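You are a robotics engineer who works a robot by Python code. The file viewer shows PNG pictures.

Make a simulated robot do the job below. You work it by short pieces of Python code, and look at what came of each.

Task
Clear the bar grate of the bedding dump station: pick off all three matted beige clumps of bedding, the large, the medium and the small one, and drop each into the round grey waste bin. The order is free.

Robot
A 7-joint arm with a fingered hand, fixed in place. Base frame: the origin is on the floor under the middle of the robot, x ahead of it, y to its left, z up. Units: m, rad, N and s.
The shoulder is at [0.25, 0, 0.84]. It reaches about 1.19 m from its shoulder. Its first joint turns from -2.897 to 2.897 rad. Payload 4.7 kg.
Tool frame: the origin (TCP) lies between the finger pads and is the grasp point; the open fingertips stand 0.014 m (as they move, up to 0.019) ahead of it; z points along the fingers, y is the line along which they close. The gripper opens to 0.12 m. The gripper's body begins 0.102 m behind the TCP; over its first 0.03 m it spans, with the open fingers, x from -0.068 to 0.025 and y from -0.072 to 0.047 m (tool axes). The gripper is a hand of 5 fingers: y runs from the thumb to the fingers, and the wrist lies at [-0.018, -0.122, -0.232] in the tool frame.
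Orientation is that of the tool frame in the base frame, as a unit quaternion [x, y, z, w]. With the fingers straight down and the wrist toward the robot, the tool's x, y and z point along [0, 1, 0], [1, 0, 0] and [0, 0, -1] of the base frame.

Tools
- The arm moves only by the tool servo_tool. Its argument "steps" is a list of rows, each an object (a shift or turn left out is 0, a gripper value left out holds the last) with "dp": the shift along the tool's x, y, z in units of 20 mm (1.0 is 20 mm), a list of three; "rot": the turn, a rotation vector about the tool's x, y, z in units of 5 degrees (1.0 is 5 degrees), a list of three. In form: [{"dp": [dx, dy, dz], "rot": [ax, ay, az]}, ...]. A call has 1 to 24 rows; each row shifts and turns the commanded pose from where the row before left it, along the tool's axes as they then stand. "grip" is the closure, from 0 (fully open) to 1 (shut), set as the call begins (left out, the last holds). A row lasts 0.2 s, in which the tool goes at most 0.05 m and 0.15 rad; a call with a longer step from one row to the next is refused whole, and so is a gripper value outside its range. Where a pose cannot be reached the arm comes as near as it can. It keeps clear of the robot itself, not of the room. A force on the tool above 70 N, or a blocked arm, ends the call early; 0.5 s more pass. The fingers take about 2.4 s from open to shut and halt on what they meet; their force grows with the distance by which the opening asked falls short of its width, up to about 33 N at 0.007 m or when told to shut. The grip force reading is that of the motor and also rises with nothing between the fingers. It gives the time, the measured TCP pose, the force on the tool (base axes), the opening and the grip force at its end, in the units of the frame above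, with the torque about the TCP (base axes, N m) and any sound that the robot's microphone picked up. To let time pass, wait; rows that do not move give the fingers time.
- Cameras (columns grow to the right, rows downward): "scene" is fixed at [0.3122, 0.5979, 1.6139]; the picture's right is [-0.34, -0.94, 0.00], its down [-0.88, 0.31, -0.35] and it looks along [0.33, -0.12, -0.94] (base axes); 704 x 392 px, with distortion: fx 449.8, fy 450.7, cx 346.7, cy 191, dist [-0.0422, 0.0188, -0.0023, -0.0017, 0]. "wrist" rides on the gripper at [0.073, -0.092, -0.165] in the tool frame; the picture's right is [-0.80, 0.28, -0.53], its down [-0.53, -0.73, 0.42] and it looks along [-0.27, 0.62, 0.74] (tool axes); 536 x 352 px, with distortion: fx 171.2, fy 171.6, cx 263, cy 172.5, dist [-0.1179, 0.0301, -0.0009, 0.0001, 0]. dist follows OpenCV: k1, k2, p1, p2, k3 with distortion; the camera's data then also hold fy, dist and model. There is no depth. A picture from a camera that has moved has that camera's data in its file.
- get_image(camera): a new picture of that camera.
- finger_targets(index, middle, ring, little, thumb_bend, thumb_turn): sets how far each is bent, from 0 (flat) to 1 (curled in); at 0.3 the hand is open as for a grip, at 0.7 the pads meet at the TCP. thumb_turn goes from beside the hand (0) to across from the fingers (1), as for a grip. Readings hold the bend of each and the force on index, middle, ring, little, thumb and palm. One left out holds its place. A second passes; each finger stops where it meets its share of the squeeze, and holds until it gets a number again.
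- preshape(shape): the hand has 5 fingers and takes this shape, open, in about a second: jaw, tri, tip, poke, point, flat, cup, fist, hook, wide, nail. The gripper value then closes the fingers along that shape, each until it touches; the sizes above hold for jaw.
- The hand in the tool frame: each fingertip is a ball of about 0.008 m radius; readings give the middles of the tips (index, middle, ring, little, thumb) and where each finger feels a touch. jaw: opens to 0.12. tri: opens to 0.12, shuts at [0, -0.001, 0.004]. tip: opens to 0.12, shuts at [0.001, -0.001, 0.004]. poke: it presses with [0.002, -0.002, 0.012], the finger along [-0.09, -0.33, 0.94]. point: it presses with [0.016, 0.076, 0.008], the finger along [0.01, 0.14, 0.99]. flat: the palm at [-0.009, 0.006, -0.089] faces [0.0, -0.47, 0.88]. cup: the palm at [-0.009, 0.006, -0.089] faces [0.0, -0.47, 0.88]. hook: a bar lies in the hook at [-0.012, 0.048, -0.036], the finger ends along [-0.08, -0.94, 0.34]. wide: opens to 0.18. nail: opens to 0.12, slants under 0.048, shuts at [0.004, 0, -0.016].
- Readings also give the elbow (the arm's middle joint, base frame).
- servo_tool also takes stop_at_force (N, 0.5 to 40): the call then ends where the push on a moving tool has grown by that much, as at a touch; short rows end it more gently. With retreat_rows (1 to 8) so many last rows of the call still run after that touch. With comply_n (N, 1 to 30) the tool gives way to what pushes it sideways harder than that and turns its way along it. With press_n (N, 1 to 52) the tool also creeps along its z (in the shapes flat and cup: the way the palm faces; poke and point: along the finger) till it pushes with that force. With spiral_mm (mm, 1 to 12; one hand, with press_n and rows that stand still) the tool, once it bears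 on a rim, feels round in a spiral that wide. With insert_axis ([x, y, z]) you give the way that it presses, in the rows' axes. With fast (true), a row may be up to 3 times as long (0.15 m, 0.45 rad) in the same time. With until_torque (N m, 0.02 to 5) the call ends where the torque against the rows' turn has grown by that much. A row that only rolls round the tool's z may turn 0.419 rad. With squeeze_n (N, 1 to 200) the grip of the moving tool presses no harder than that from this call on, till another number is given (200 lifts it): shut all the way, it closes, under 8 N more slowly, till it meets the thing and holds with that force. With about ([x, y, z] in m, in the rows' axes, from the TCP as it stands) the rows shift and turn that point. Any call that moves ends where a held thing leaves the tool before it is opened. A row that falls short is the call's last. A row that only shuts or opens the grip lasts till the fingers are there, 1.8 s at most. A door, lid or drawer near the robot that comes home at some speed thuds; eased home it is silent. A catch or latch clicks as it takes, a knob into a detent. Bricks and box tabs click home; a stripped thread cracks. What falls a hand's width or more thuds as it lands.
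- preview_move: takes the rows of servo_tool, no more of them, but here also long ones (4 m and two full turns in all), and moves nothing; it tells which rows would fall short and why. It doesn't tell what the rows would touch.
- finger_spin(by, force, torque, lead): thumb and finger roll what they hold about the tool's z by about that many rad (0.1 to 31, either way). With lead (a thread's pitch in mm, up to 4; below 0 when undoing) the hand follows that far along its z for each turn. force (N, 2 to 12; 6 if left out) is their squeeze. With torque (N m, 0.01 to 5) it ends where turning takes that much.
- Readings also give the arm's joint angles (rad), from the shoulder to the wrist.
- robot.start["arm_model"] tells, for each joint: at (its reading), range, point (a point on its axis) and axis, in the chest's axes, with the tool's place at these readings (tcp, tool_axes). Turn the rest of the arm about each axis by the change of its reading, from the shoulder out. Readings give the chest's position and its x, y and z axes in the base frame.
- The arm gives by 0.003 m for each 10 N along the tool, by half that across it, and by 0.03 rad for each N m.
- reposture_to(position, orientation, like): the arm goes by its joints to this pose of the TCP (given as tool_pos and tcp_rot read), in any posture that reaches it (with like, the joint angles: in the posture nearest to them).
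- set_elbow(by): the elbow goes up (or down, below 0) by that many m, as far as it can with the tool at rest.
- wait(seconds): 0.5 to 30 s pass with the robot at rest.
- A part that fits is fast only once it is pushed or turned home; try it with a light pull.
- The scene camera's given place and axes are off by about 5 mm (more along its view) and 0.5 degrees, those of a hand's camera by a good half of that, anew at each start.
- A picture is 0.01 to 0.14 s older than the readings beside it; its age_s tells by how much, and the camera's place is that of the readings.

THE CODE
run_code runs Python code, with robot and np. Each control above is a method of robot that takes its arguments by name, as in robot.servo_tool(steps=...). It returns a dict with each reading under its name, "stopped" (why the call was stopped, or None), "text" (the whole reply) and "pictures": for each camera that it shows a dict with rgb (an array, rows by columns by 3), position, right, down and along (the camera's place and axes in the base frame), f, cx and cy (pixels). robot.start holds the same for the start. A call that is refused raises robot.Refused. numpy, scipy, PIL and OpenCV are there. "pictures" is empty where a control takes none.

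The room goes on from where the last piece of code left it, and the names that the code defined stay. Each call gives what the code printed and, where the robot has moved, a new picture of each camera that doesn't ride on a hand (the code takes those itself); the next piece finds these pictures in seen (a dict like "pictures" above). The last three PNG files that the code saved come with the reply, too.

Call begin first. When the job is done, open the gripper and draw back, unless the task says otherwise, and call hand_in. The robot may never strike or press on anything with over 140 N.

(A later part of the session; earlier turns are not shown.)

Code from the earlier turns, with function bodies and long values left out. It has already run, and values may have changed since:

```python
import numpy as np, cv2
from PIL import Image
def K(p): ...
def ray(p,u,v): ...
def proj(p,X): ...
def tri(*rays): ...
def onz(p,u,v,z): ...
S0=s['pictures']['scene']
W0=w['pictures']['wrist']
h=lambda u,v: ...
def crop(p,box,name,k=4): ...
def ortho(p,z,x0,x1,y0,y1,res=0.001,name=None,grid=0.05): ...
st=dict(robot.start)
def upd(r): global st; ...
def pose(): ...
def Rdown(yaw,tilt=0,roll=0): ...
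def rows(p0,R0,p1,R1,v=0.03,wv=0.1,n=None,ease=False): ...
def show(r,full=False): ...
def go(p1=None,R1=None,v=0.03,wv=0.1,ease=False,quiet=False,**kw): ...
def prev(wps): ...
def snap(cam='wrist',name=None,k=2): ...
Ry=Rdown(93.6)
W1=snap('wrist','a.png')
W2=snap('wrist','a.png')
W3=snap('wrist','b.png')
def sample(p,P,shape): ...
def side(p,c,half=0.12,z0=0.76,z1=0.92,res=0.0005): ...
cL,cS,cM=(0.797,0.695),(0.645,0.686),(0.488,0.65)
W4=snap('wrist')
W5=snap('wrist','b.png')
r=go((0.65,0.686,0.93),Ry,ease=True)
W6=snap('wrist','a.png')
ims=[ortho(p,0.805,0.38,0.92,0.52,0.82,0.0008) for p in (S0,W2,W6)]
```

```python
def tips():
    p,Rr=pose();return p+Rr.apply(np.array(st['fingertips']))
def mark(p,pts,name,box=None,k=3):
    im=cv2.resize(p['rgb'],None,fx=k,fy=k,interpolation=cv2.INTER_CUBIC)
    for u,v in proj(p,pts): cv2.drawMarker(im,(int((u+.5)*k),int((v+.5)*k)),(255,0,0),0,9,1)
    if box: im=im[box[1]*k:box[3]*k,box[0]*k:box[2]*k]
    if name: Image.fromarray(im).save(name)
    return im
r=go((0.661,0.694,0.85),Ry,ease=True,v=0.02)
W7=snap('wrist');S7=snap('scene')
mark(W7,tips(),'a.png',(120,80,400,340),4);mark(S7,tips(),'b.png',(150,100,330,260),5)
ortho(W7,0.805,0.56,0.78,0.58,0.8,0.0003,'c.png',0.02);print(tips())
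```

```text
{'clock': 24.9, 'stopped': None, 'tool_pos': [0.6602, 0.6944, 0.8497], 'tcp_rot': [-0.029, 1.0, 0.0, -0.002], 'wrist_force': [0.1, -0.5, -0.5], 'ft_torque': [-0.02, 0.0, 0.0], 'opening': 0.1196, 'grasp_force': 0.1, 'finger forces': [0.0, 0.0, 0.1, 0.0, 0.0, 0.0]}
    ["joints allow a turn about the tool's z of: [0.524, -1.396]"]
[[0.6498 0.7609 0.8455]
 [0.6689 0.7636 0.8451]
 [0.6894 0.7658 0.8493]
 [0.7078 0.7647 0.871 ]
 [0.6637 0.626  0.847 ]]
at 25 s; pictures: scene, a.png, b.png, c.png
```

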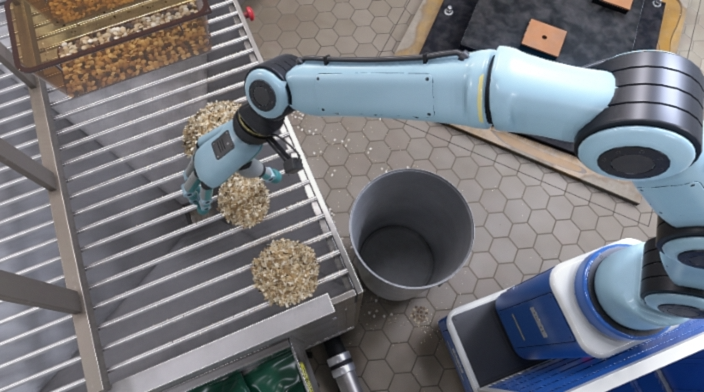

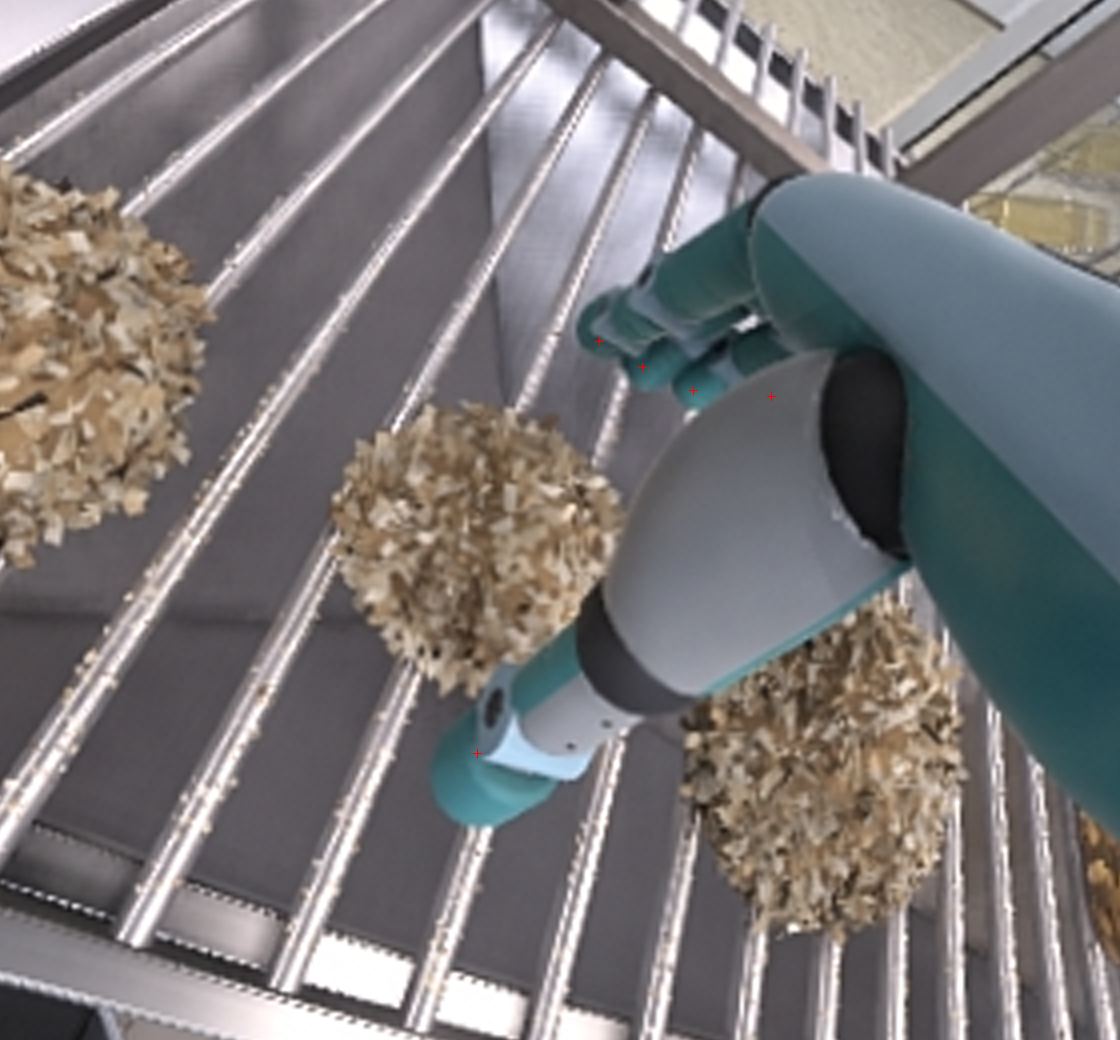

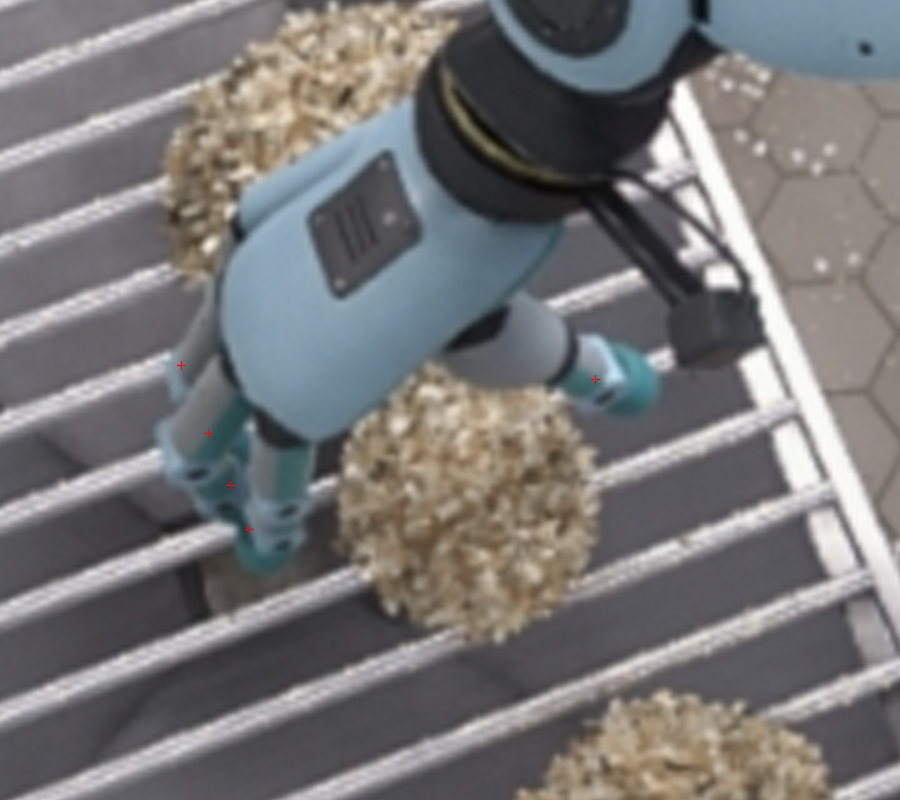

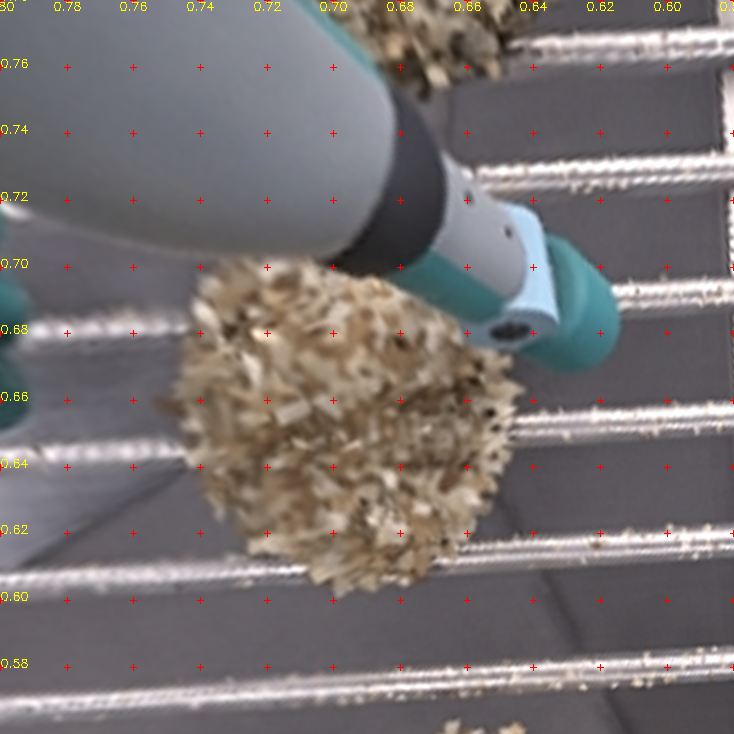

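```python
r=go((0.661,0.693,0.805),Ry,v=0.004,stop_at_force=2.5)
print(tips())
W8=snap('wrist');mark(W8,tips(),'a.png',(120,80,400,340),4)
```

```text
{'clock': 28.0, 'stopped': "stopped in row 12: the force on the tool changed by as much as was asked; the commanded pose now lies on the row's line, as far along as the tool got", 'tool_pos': [0.6621, 0.694, 0.8103], 'tcp_rot': [-0.033, 0.999, 0.002, -0.001], 'wrist_force': [0.2, 0.0, 0.5], 'ft_torque': [0.09, 0.04, -0.01], 'opening': 0.1197, 'grasp_force': 0.0, 'finger forces': [1.5, 0.0, 0.0, 0.1, 0.1, 0.0]}
    ['touch: [[0.0062, 0.0678, 0.0111], -, -, -, -]', "joints allow a turn about the tool's z of: [0.524, -1.571]", "stopped in row 12: the force on the tool changed by as much as was asked; the commanded pose now lies on the row's line, as far along as the tool got"]
[[0.6512 0.7604 0.8064]
 [0.6702 0.7633 0.806 ]
 [0.6907 0.7656 0.8102]
 [0.7091 0.7646 0.832 ]
 [0.6661 0.6256 0.8073]]
at 28 s; pictures: scene, a.png
```

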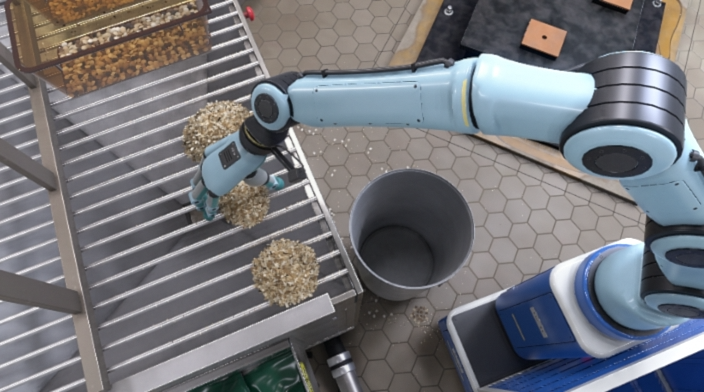

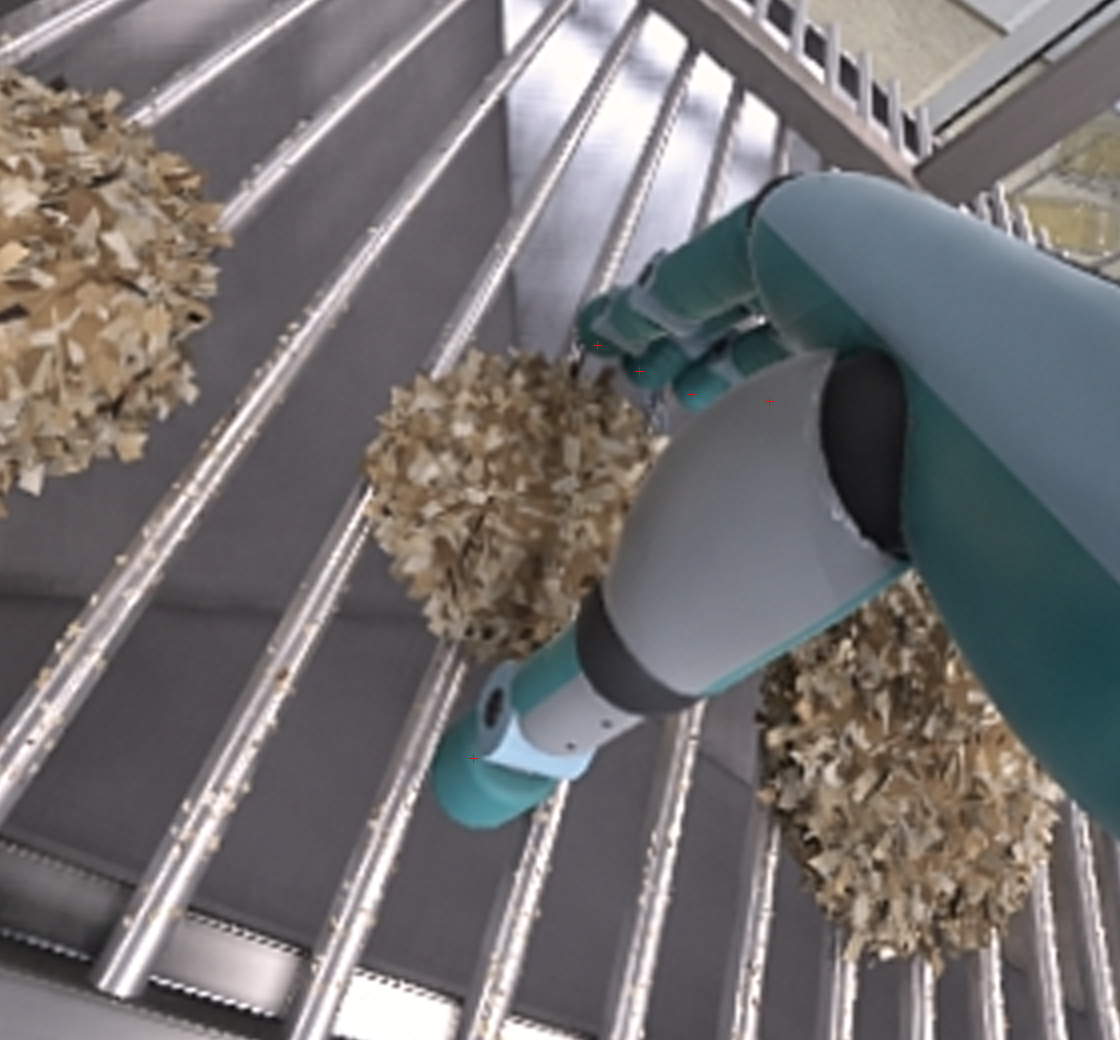

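```python
p,_=pose()
r=go((p[0]-0.002,p[1],p[2]+0.003),Ry,quiet=True)
def still(n=1,**kw):
    r=upd(robot.servo_tool(steps=[{'dp':[0,0,0]}]*n,**kw));show(r);return r
r=still(12,grip=1.0,squeeze_n=5)
print(r['bend'],tips())
W9=snap('wrist');mark(W9,tips(),'a.png',(120,80,400,340),4)
```

```text
{'clock': 33.1, 'stopped': None, 'tool_pos': [0.6596, 0.6948, 0.8153], 'tcp_rot': [-0.033, 0.999, -0.001, 0.001], 'wrist_force': [-0.1, 1.7, 4.1], 'ft_torque': [0.09, 0.05, -0.03], 'opening': 0.0241, 'grasp_force': 0.0, 'finger forces': [4.1, 0.0, 0.1, 0.0, 0.0, 0.1]}
    ['mean force: [0.04, 0.61, 1.65]', 'touch: [[0.0122, 0.0175, 0.0152], -, -, -, -]', "joints allow a turn about the tool's z of: [0.524, -1.571]"]
[0.64, 0.7, 0.71, 0.44, 0.54, 1.0] [[0.6515 0.7091 0.8085]
 [0.6722 0.7022 0.8099]
 [0.6924 0.7007 0.8146]
 [0.7069 0.7468 0.8292]
 [0.6621 0.657  0.8113]]
at 33 s; pictures: scene, a.png
```

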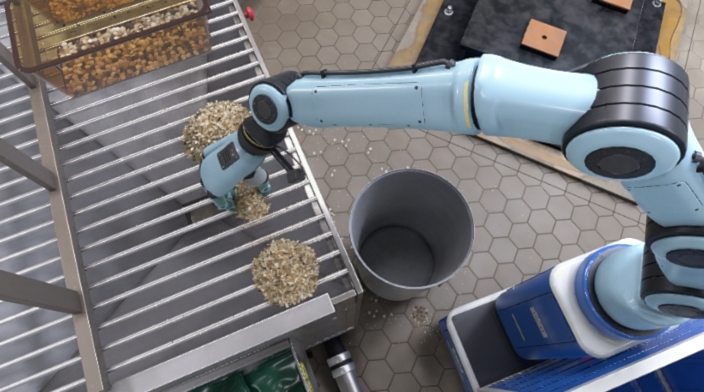

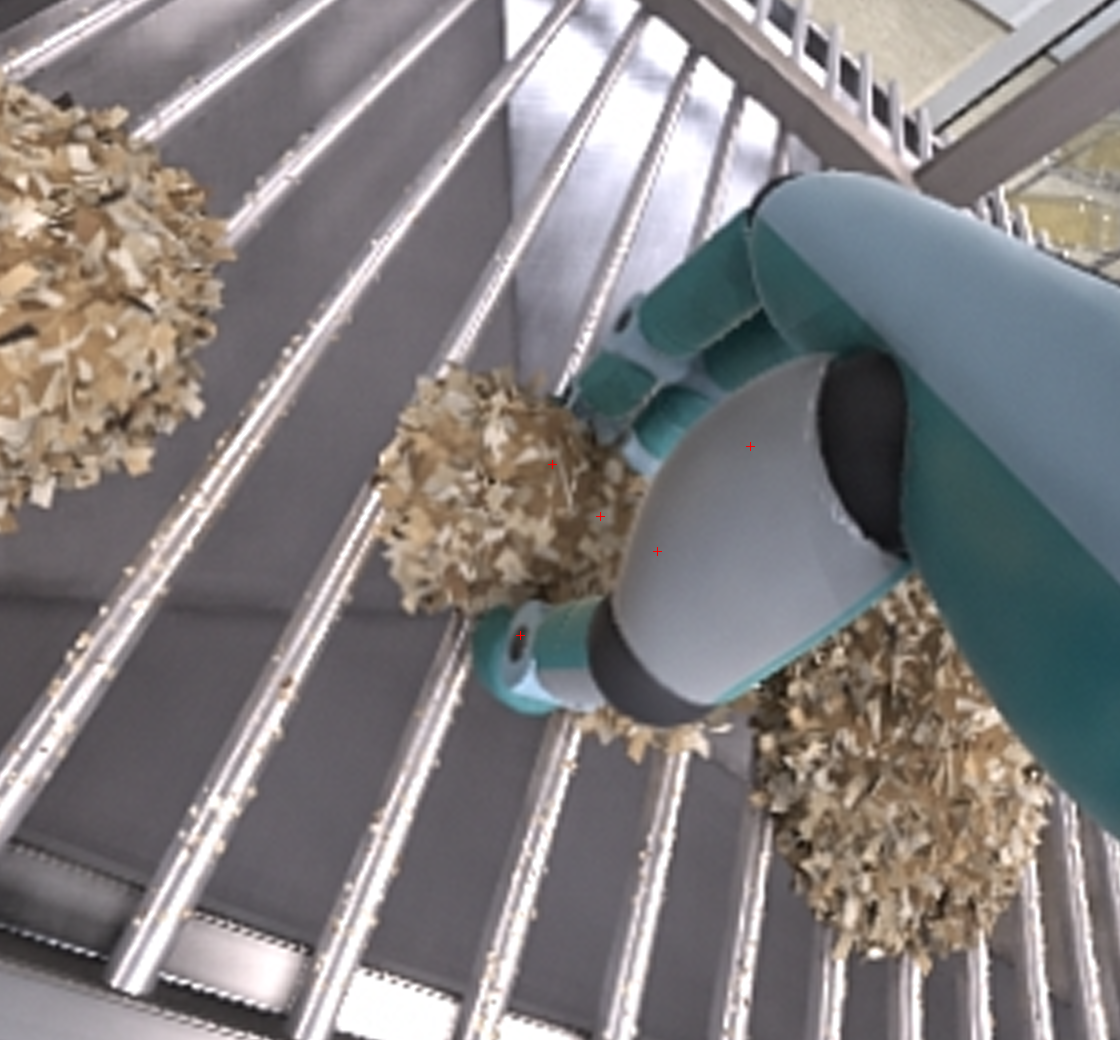

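```python
r=upd(robot.servo_tool(steps=[{'dp':[0,0,-0.15]}]+[{'dp':[0,0,0]}]*8,grip=1.0,squeeze_n=6));show(r)
print(r['bend'],tips())
W9=snap('wrist');mark(W9,tips(),'a.png',(120,80,400,340),4)
```

```text
{'clock': 36.1, 'stopped': None, 'tool_pos': [0.6585, 0.6937, 0.8153], 'tcp_rot': [-0.034, 0.999, -0.004, 0.001], 'wrist_force': [0.1, -0.1, 0.5], 'ft_torque': [-0.04, 0.01, 0.02], 'opening': 0.0083, 'grasp_force': 6.6, 'finger forces': [0.0, 0.1, 0.0, 0.0, 0.1, 0.0]}
    ['mean force: [0.05, -0.02, -0.11]', "joints allow a turn about the tool's z of: [0.524, -1.571]"]
[0.71, 0.72, 0.71, 0.44, 0.59, 1.0] [[0.6518 0.6934 0.8108]
 [0.6717 0.6947 0.8116]
 [0.6908 0.6978 0.8144]
 [0.7057 0.7458 0.8289]
 [0.6595 0.6684 0.8129]]
at 36 s; pictures: scene, a.png
```

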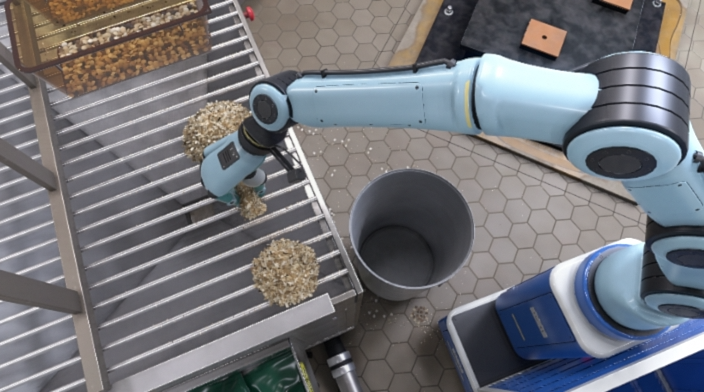

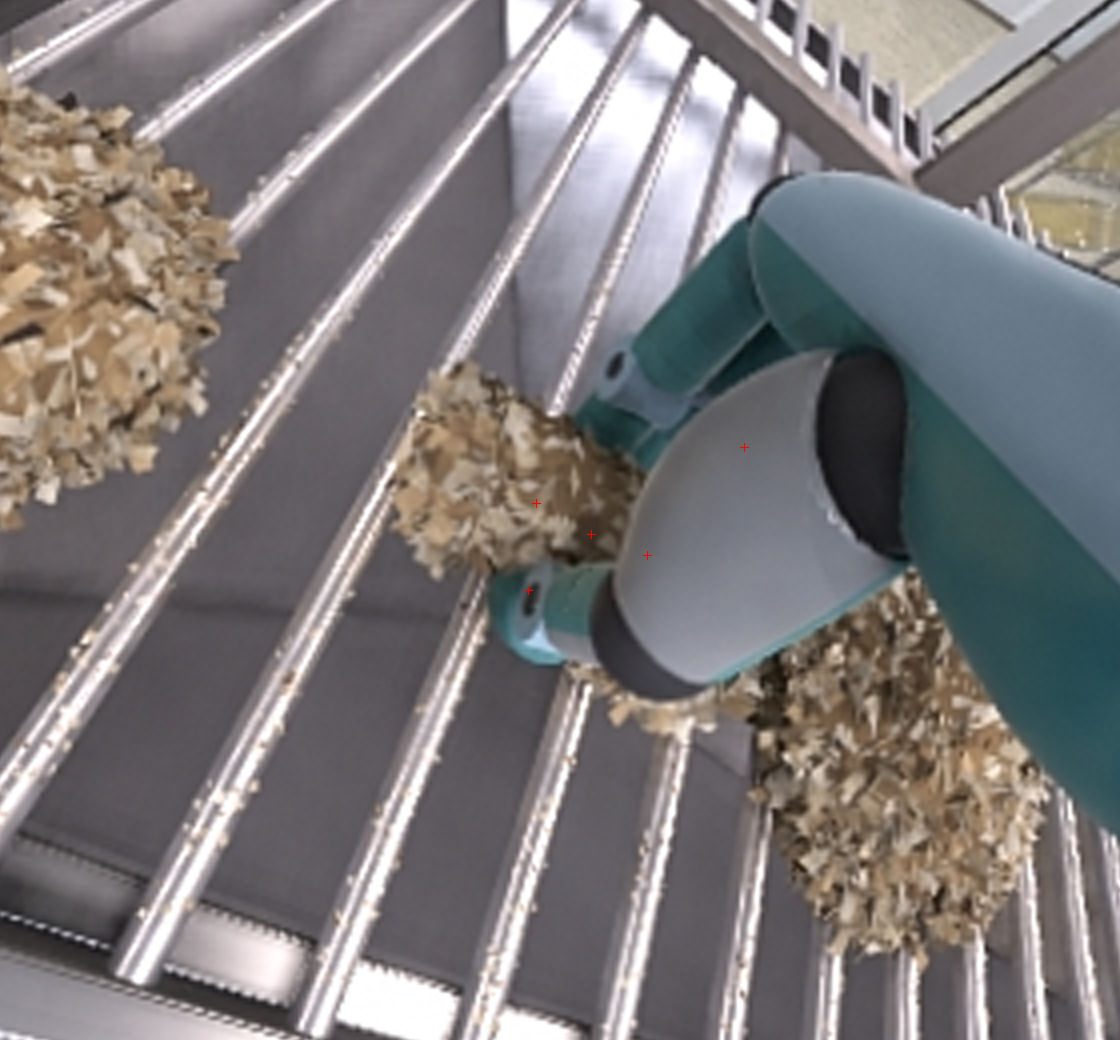

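```python
p,_=pose()
r=go((p[0],p[1],p[2]+0.03),Ry,v=0.006)
snap('wrist','a.png')
r=go((p[0],p[1],p[2]+0.11),Ry,v=0.012)
snap('wrist','b.png');crop(snap('scene'),(150,80,400,340),'c.png',3)
```

```text
{'clock': 37.9, 'stopped': None, 'tool_pos': [0.6595, 0.6935, 0.8483], 'tcp_rot': [-0.03, 1.0, 0.001, 0.002], 'wrist_force': [0.5, 0.1, 0.4], 'ft_torque': [0.01, 0.0, -0.03], 'opening': 0.0083, 'grasp_force': 6.1, 'finger forces': [0.0, 0.1, 0.1, 0.0, 0.0, 0.0]}
    ["joints allow a turn about the tool's z of: [0.524, -1.396]"]
{'clock': 40.0, 'stopped': None, 'tool_pos': [0.6591, 0.695, 0.9245], 'tcp_rot': [-0.029, 1.0, 0.003, -0.002], 'wrist_force': [0.5, 0.6, 0.2], 'ft_torque': [-0.03, -0.03, 0.04], 'opening': 0.0083, 'grasp_force': 5.5, 'finger forces': [0.1, 0.0, 0.1, 0.0, 0.1, 0.1]}
    ["joints allow a turn about the tool's z of: [2.618, -1.222]"]
at 40 s; pictures: scene, a.png, b.png, c.png
```

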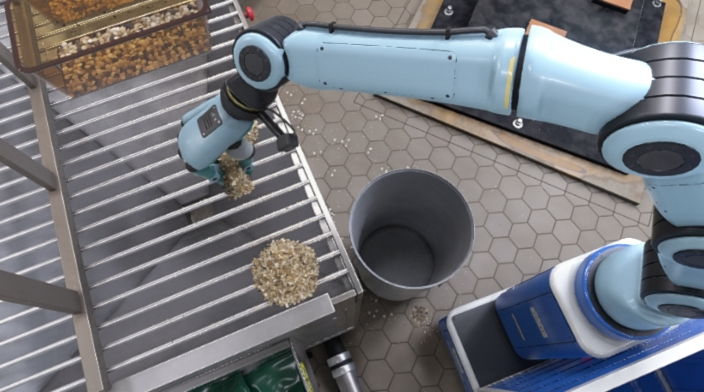

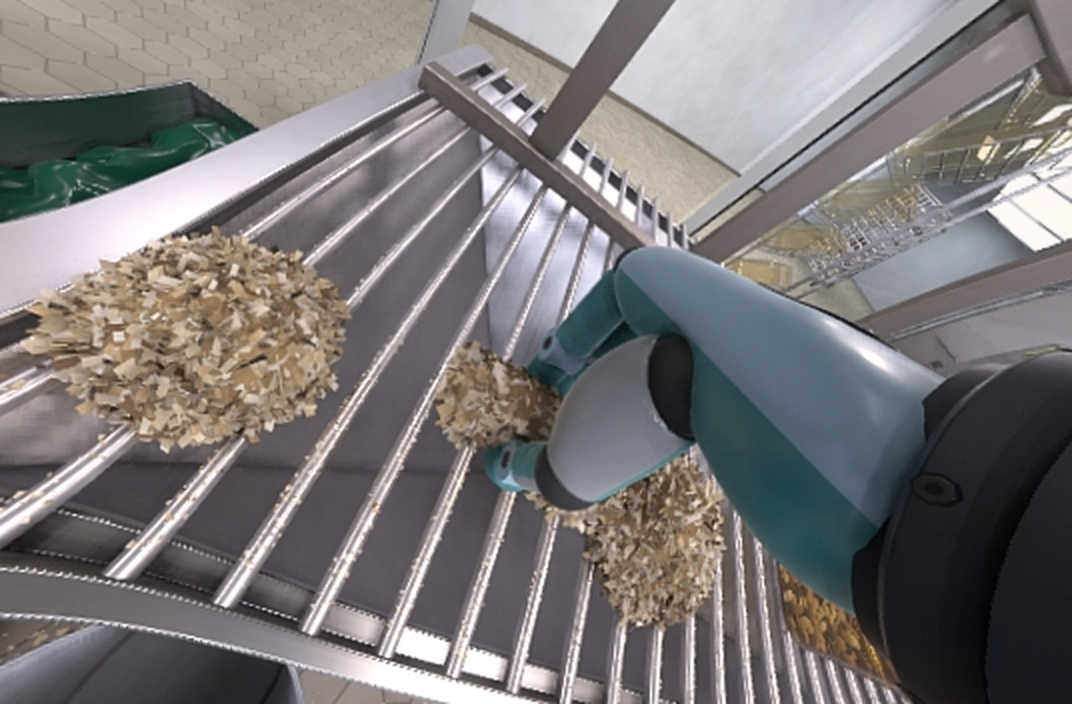

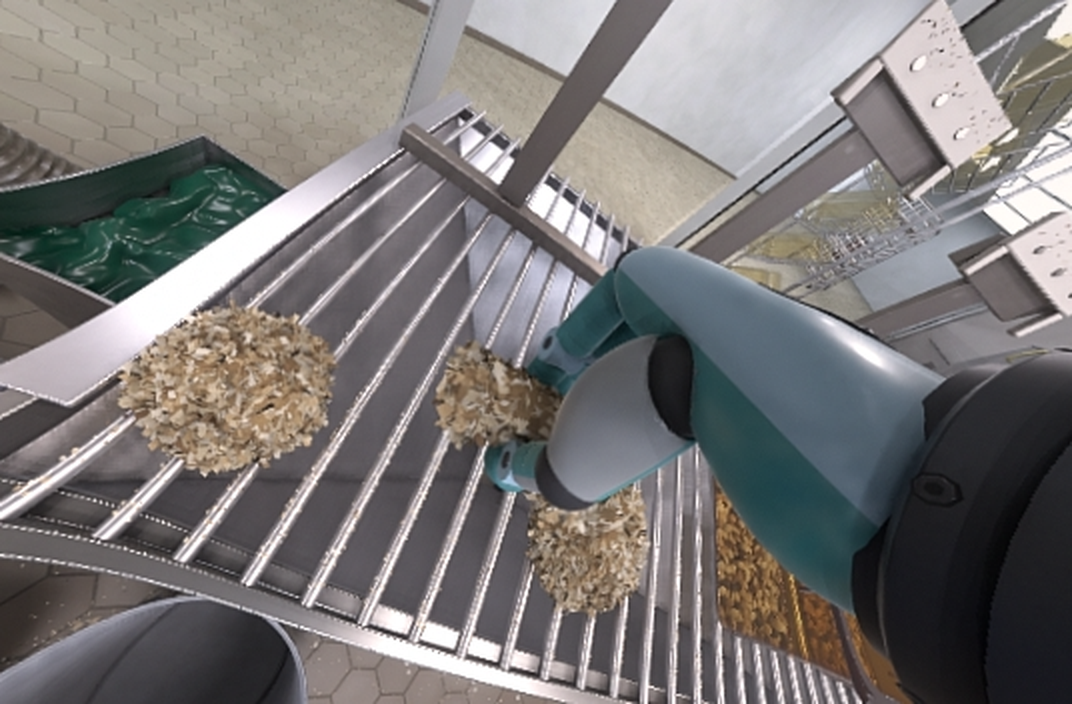

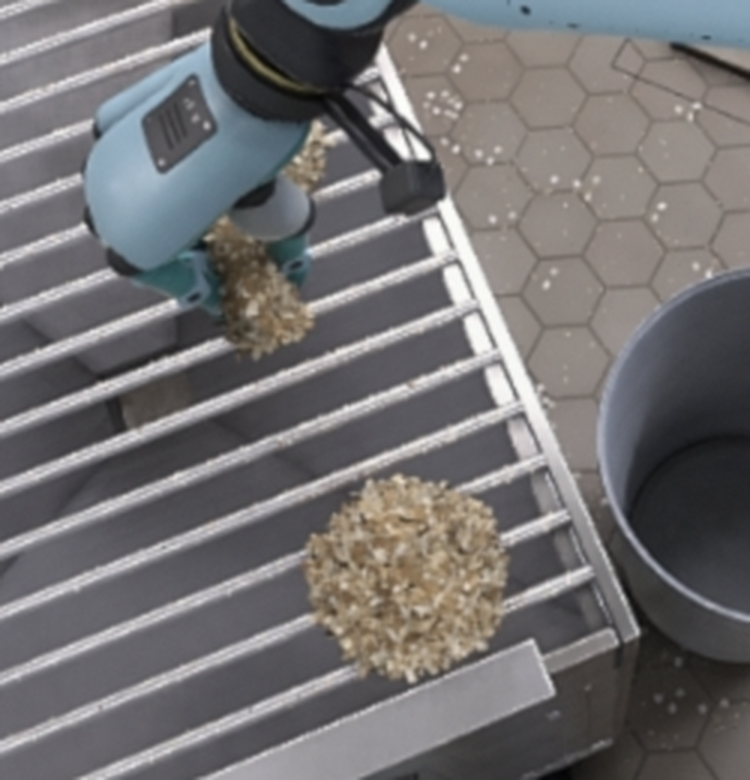

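```python
r=go((0.585,0.345,0.92),Ry,ease=True,v=0.035)
W10=snap('wrist','a.png')
ims=[np.hstack([ortho(p,z,0.36,.8,0.13,.53,0.0015) for p in (W0,W1,W2,W5)]) for z in(0.44,0.47,0.50)]
Image.fromarray(np.vstack(ims)).save('b.png')
```

```text
{'clock': 43.6, 'stopped': None, 'tool_pos': [0.5859, 0.3435, 0.9209], 'tcp_rot': [-0.032, 0.999, 0.0, 0.0], 'wrist_force': [0.2, -0.3, -0.2], 'ft_torque': [0.01, 0.02, 0.0], 'opening': 0.0082, 'grasp_force': 6.3, 'finger forces': [0.1, 0.0, 0.1, 0.0, 0.0, 0.1]}
    ["joints allow a turn about the tool's z of: [0.698, -2.094]"]
at 44 s; pictures: scene, a.png, b.png
```

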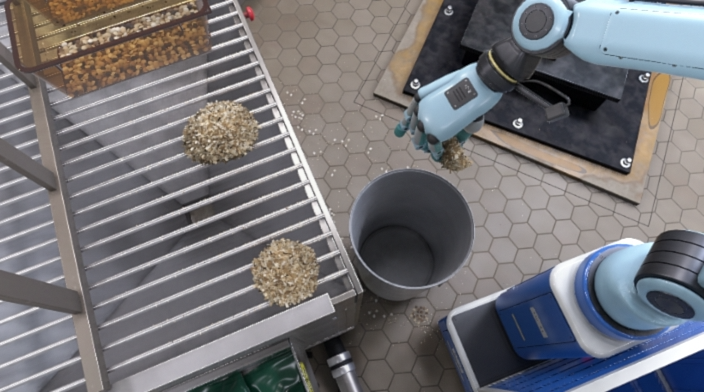

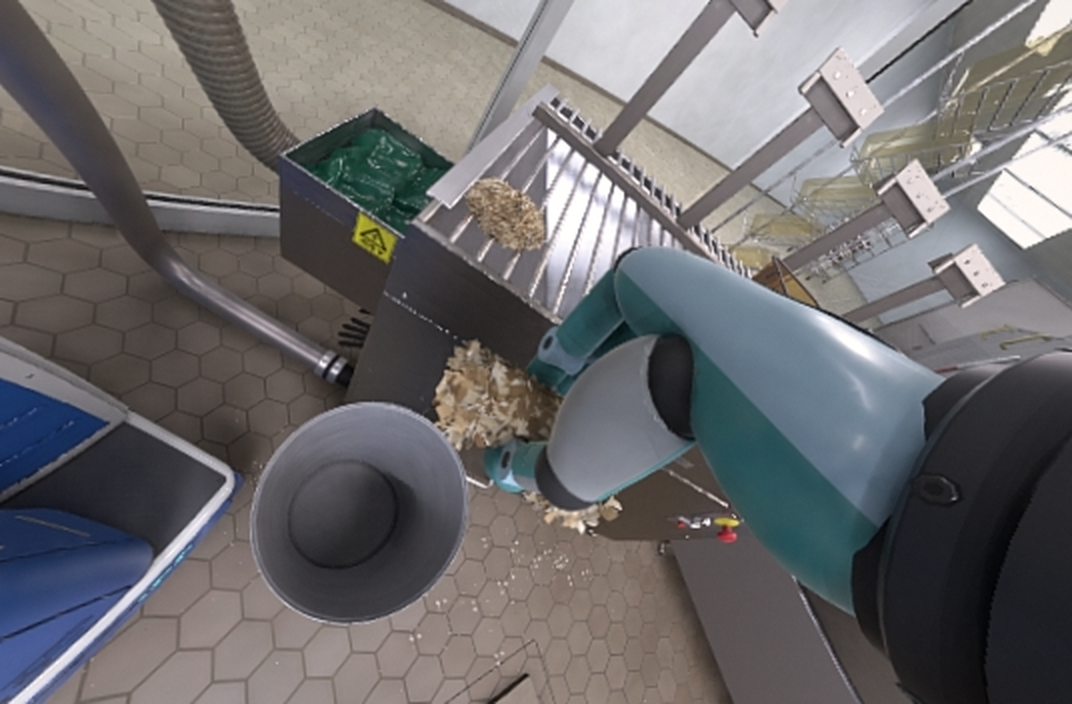

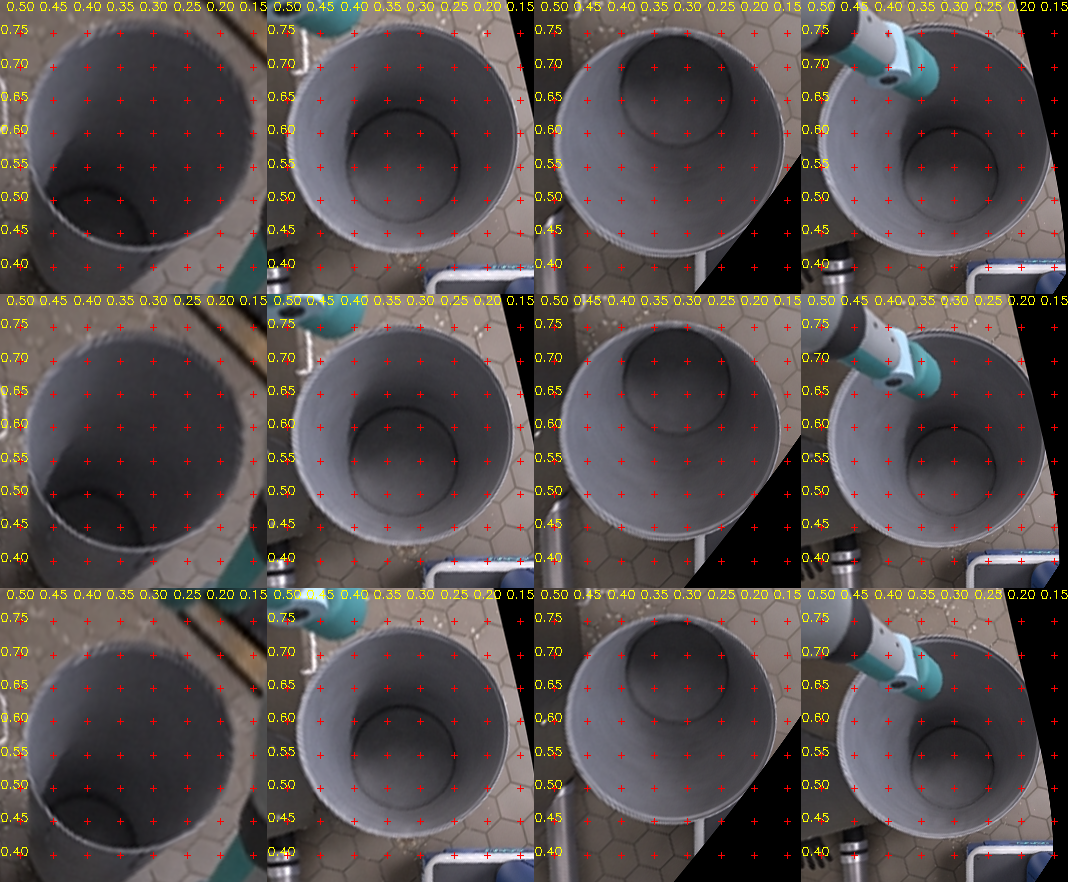

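```python
B=np.array([0.589,0.327,0.47])
prev([(B,Ry)])
r=go(B,Ry,ease=True,v=0.04);print(r['joint angles'],r['elbow'])
snap('wrist','a.png');
```

```text
every row is in reach
fingertips at the last pose, as now bent (base frame): [[0.583, 0.324, 0.466], [0.603, 0.325, 0.466], [0.623, 0.329, 0.469], [0.638, 0.377, 0.484], [0.59, 0.3, 0.467]]
{'clock': 47.5, 'stopped': None, 'tool_pos': [0.5897, 0.3227, 0.4689], 'tcp_rot': [-0.032, 0.999, -0.001, -0.001], 'wrist_force': [0.2, 0.6, -0.4], 'ft_torque': [0.02, -0.02, 0.0], 'opening': 0.0082, 'grasp_force': 6.0, 'finger forces': [0.1, 0.0, 0.0, 0.0, 0.0, 0.0]}
    ["joints allow a turn about the tool's z of: [0.698, -1.92]"]
[-0.506, 0.178, 1.073, 1.684, 1.731, 0.583, -2.798] [0.5038, 0.141, 1.1142]
at 47 s; pictures: scene, a.png
```

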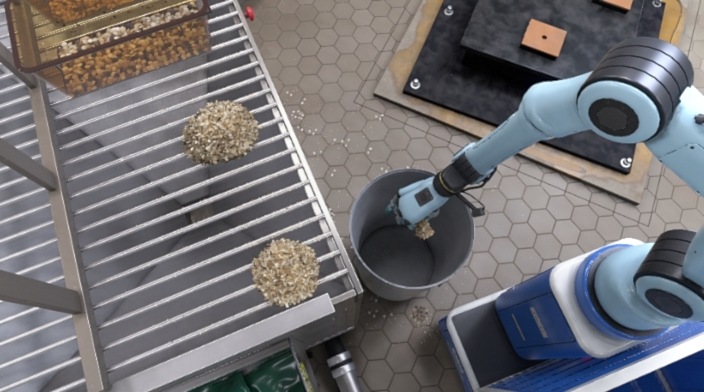

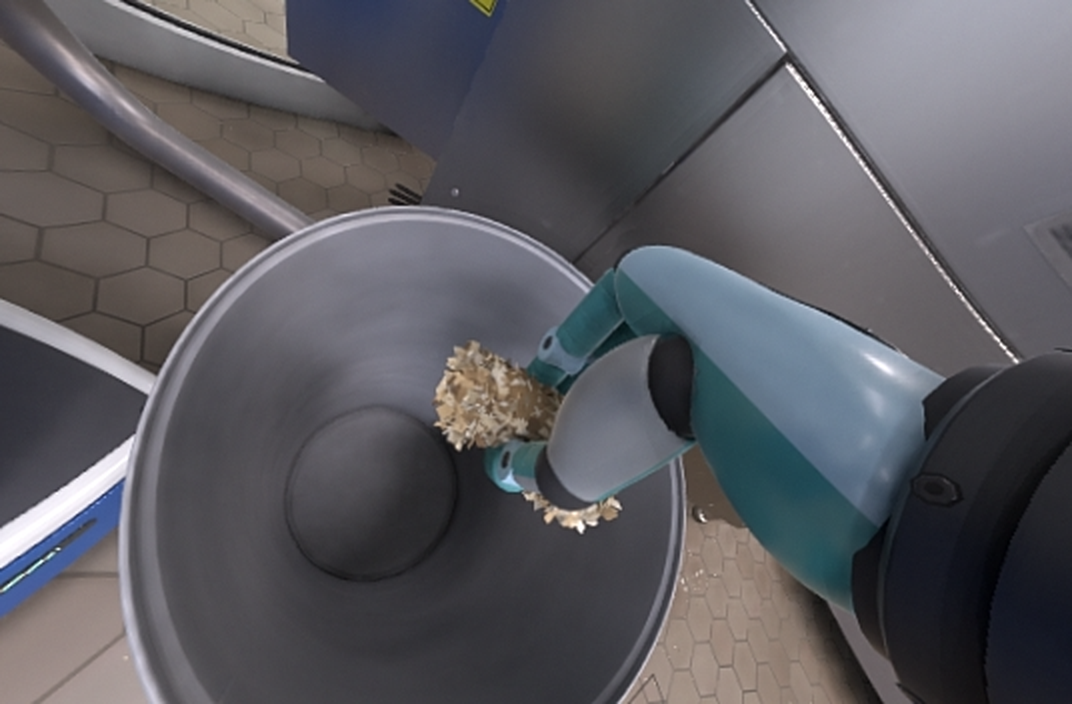

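```python
r=still(14,grip=0.0)
r=upd(robot.wait(seconds=1));show(r)
snap('wrist','a.png');
```

```text
{'clock': 51.0, 'stopped': None, 'tool_pos': [0.5898, 0.3228, 0.469], 'tcp_rot': [-0.032, 0.999, -0.001, 0.0], 'wrist_force': [-0.4, -0.6, -0.2], 'ft_torque': [-0.04, 0.0, 0.0], 'opening': 0.1157, 'grasp_force': 0.2, 'finger forces': [0.0, 0.1, 0.1, 0.0, 0.1, 0.0]}
    ['mean force: [-0.03, 0.14, 0.1]', "joints allow a turn about the tool's z of: [0.698, -1.92]"]
{'clock': 52.0, 'stopped': None, 'tool_pos': [0.5898, 0.3227, 0.469], 'tcp_rot': [-0.032, 0.999, -0.001, 0.0], 'wrist_force': [-0.1, -0.3, 0.3], 'ft_torque': [0.02, -0.03, -0.02], 'opening': 0.1157, 'grasp_force': 0.1, 'finger forces': [0.0, 0.1, 0.0, 0.0, 0.0, 0.1]}
    ['mean force: [0.17, -0.02, -0.23]']
at 52 s; pictures: scene, a.png
```

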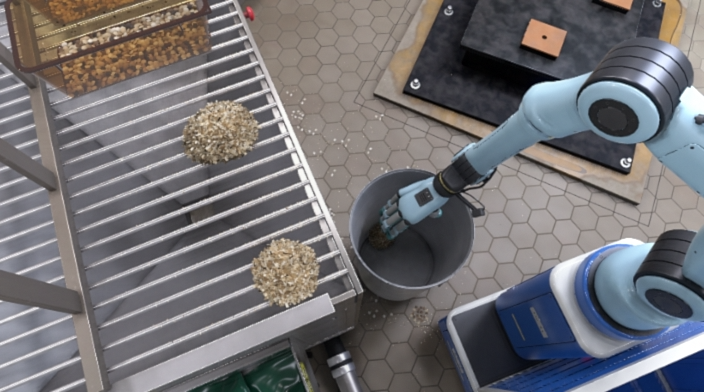

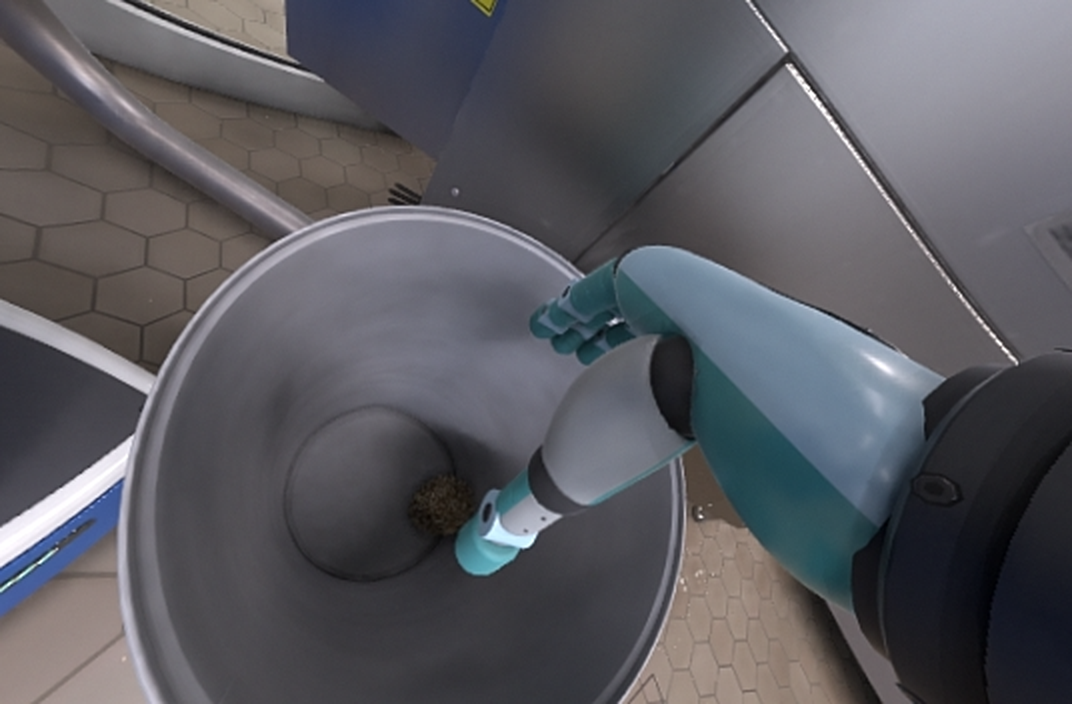

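```python
r=go((0.585,0.335,0.93),Ry,ease=True,v=0.045,quiet=True,grip=0.0)
r=go((0.50,0.655,0.92),Ry,ease=True,v=0.04,quiet=True)
r=go((0.496,0.658,0.86),Ry,ease=True,v=0.02);print(r['joint angles'],r['elbow'],tips())
W11=snap('wrist','a.png')
ortho(W11,0.808,0.40,0.6,0.54,0.78,0.0003,'b.png',0.02);
```

```text
{'clock': 60.3, 'stopped': None, 'tool_pos': [0.4989, 0.6574, 0.8601], 'tcp_rot': [-0.032, 0.999, -0.001, 0.0], 'wrist_force': [-0.3, 0.3, -0.7], 'ft_torque': [0.01, 0.02, 0.01], 'opening': 0.1157, 'grasp_force': 0.0, 'finger forces': [0.0, 0.1, 0.0, 0.1, 0.1, 0.0]}
    ["joints allow a turn about the tool's z of: [0.175, -2.443]"]
[-1.098, 0.271, 0.173, 1.662, 0.623, 0.552, -0.993] [0.3443, 0.1852, 1.2755] [[0.4874 0.7248 0.8568]
 [0.5072 0.727  0.8551]
 [0.5277 0.7286 0.8603]
 [0.546  0.7273 0.882 ]
 [0.5035 0.5874 0.8582]]
at 60 s; pictures: scene, a.png, b.png
```

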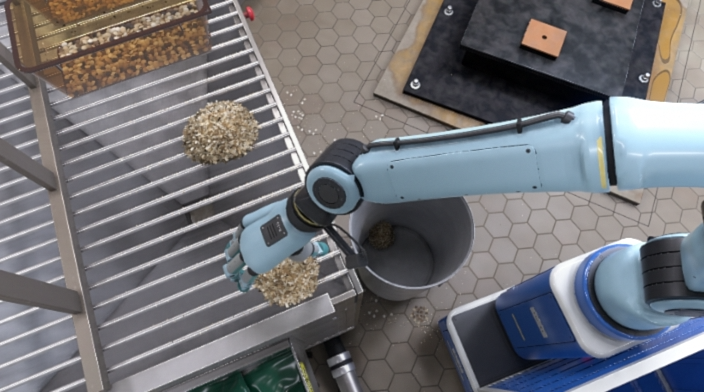

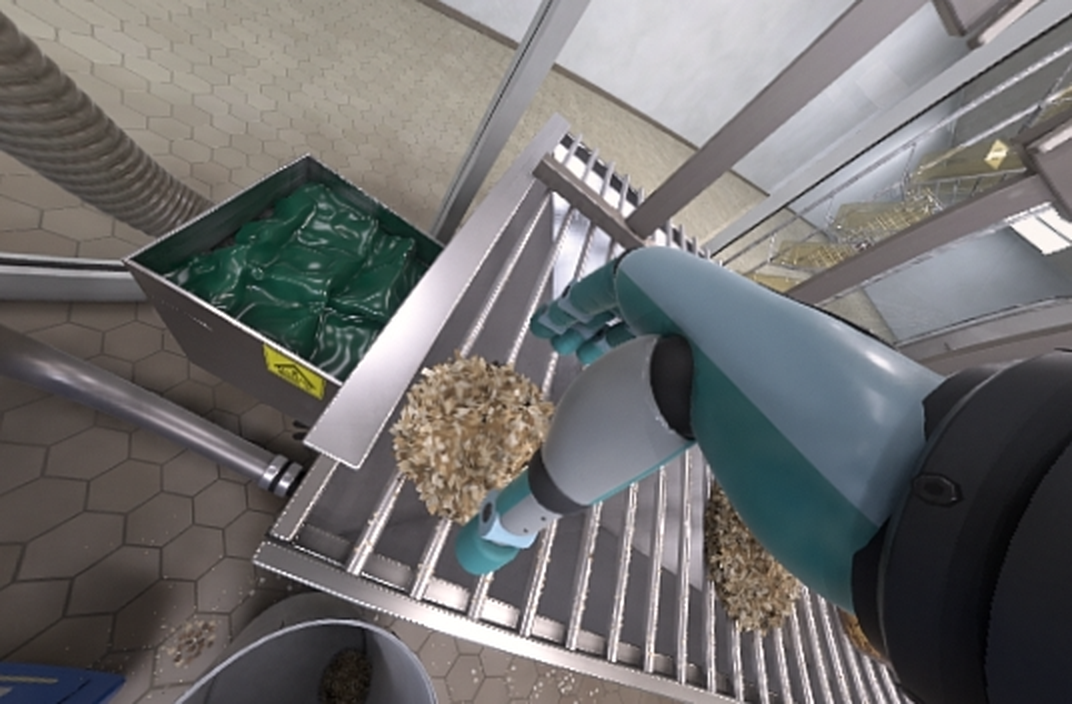

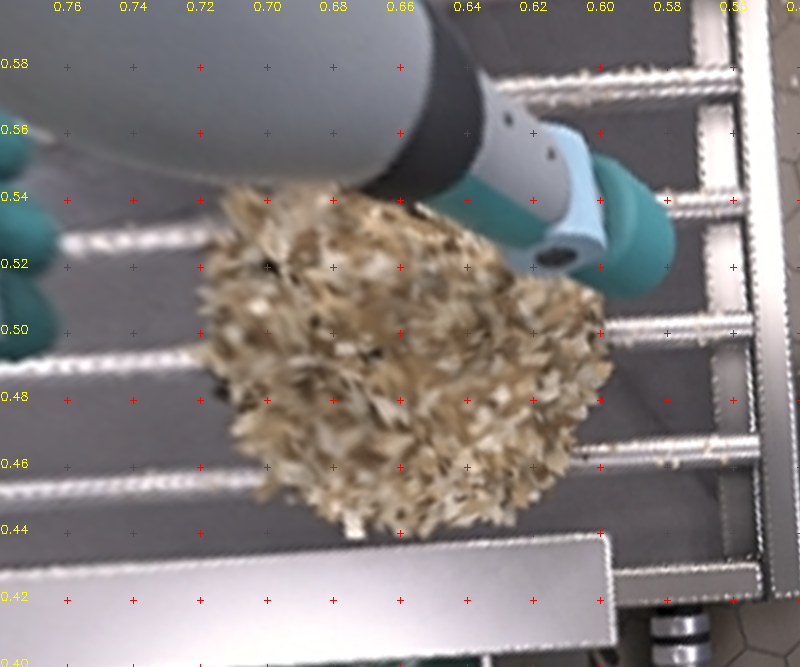

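```python
r=go((0.497,0.659,0.817),Ry,v=0.005,stop_at_force=3)
if not r['stopped']:
    r=still(18,grip=1.0,squeeze_n=6)
    print(r['bend'],tips())
snap('wrist','a.png');
```

```text
{'clock': 62.7, 'stopped': None, 'tool_pos': [0.4952, 0.6595, 0.8166], 'tcp_rot': [-0.032, 0.999, -0.001, 0.0], 'wrist_force': [0.2, -0.1, -0.2], 'ft_torque': [0.01, -0.01, -0.03], 'opening': 0.1157, 'grasp_force': 0.1, 'finger forces': [0.0, 0.0, 0.0, 0.0, 0.1, 0.1]}
    ["joints allow a turn about the tool's z of: [0.175, -2.618]"]
{'clock': 67.5, 'stopped': None, 'tool_pos': [0.4955, 0.6596, 0.8165], 'tcp_rot': [-0.032, 0.999, -0.001, 0.0], 'wrist_force': [0.2, 0.2, -0.1], 'ft_torque': [0.0, 0.0, 0.02], 'opening': 0.0497, 'grasp_force': 6.2, 'finger forces': [0.0, 0.1, 0.0, 0.0, 0.0, 0.0]}
    ['mean force: [-0.02, 0.0, 0.0]', "joints allow a turn about the tool's z of: [0.175, -2.618]"]
[0.71, 0.71, 0.71, 0.71, 0.33, 0.94] [[0.4884 0.6605 0.8125]
 [0.5083 0.6647 0.8122]
 [0.528  0.6645 0.816 ]
 [0.5462 0.666  0.8307]
 [0.4988 0.5935 0.8134]]
at 68 s; pictures: scene, a.png
```

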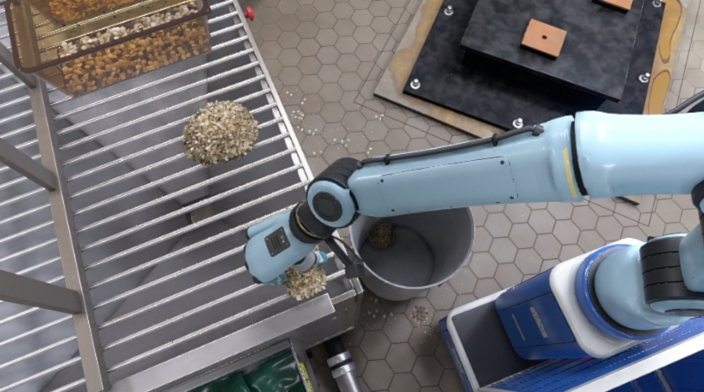

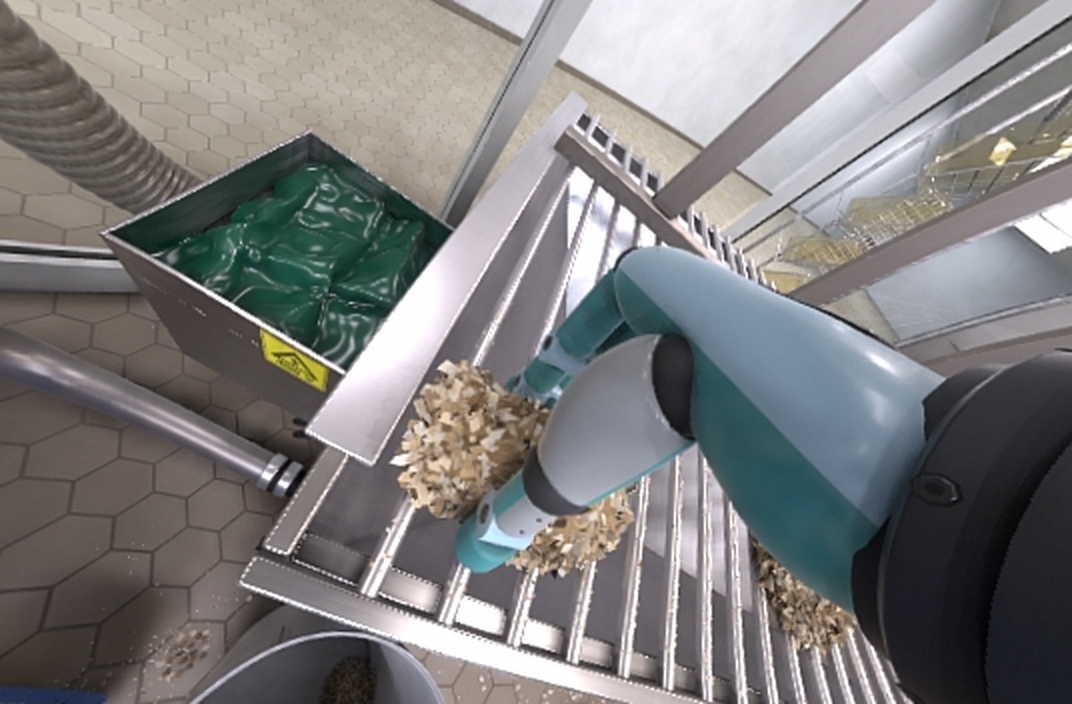

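```python
r=still(10,grip=1.0,squeeze_n=9)
print(r['bend'],tips())
W=snap('wrist');mark(W,tips(),'a.png',(120,80,400,340),4);
```

```text
{'clock': 70.0, 'stopped': None, 'tool_pos': [0.4954, 0.6595, 0.8165], 'tcp_rot': [-0.032, 0.999, -0.001, 0.0], 'wrist_force': [-0.3, 1.3, 0.1], 'ft_torque': [-0.01, 0.0, -0.02], 'opening': 0.0482, 'grasp_force': 9.1, 'finger forces': [0.1, 0.1, 0.0, 0.0, 0.1, 0.0]}
    ['mean force: [-0.12, 0.04, 0.02]', "joints allow a turn about the tool's z of: [0.175, -2.618]"]
[0.72, 0.72, 0.71, 0.71, 0.32, 0.99] [[0.4897 0.6547 0.8145]
 [0.508  0.6608 0.8121]
 [0.528  0.6633 0.8163]
 [0.5461 0.6659 0.8307]
 [0.4996 0.6027 0.812 ]]
at 70 s; pictures: scene, a.png
```

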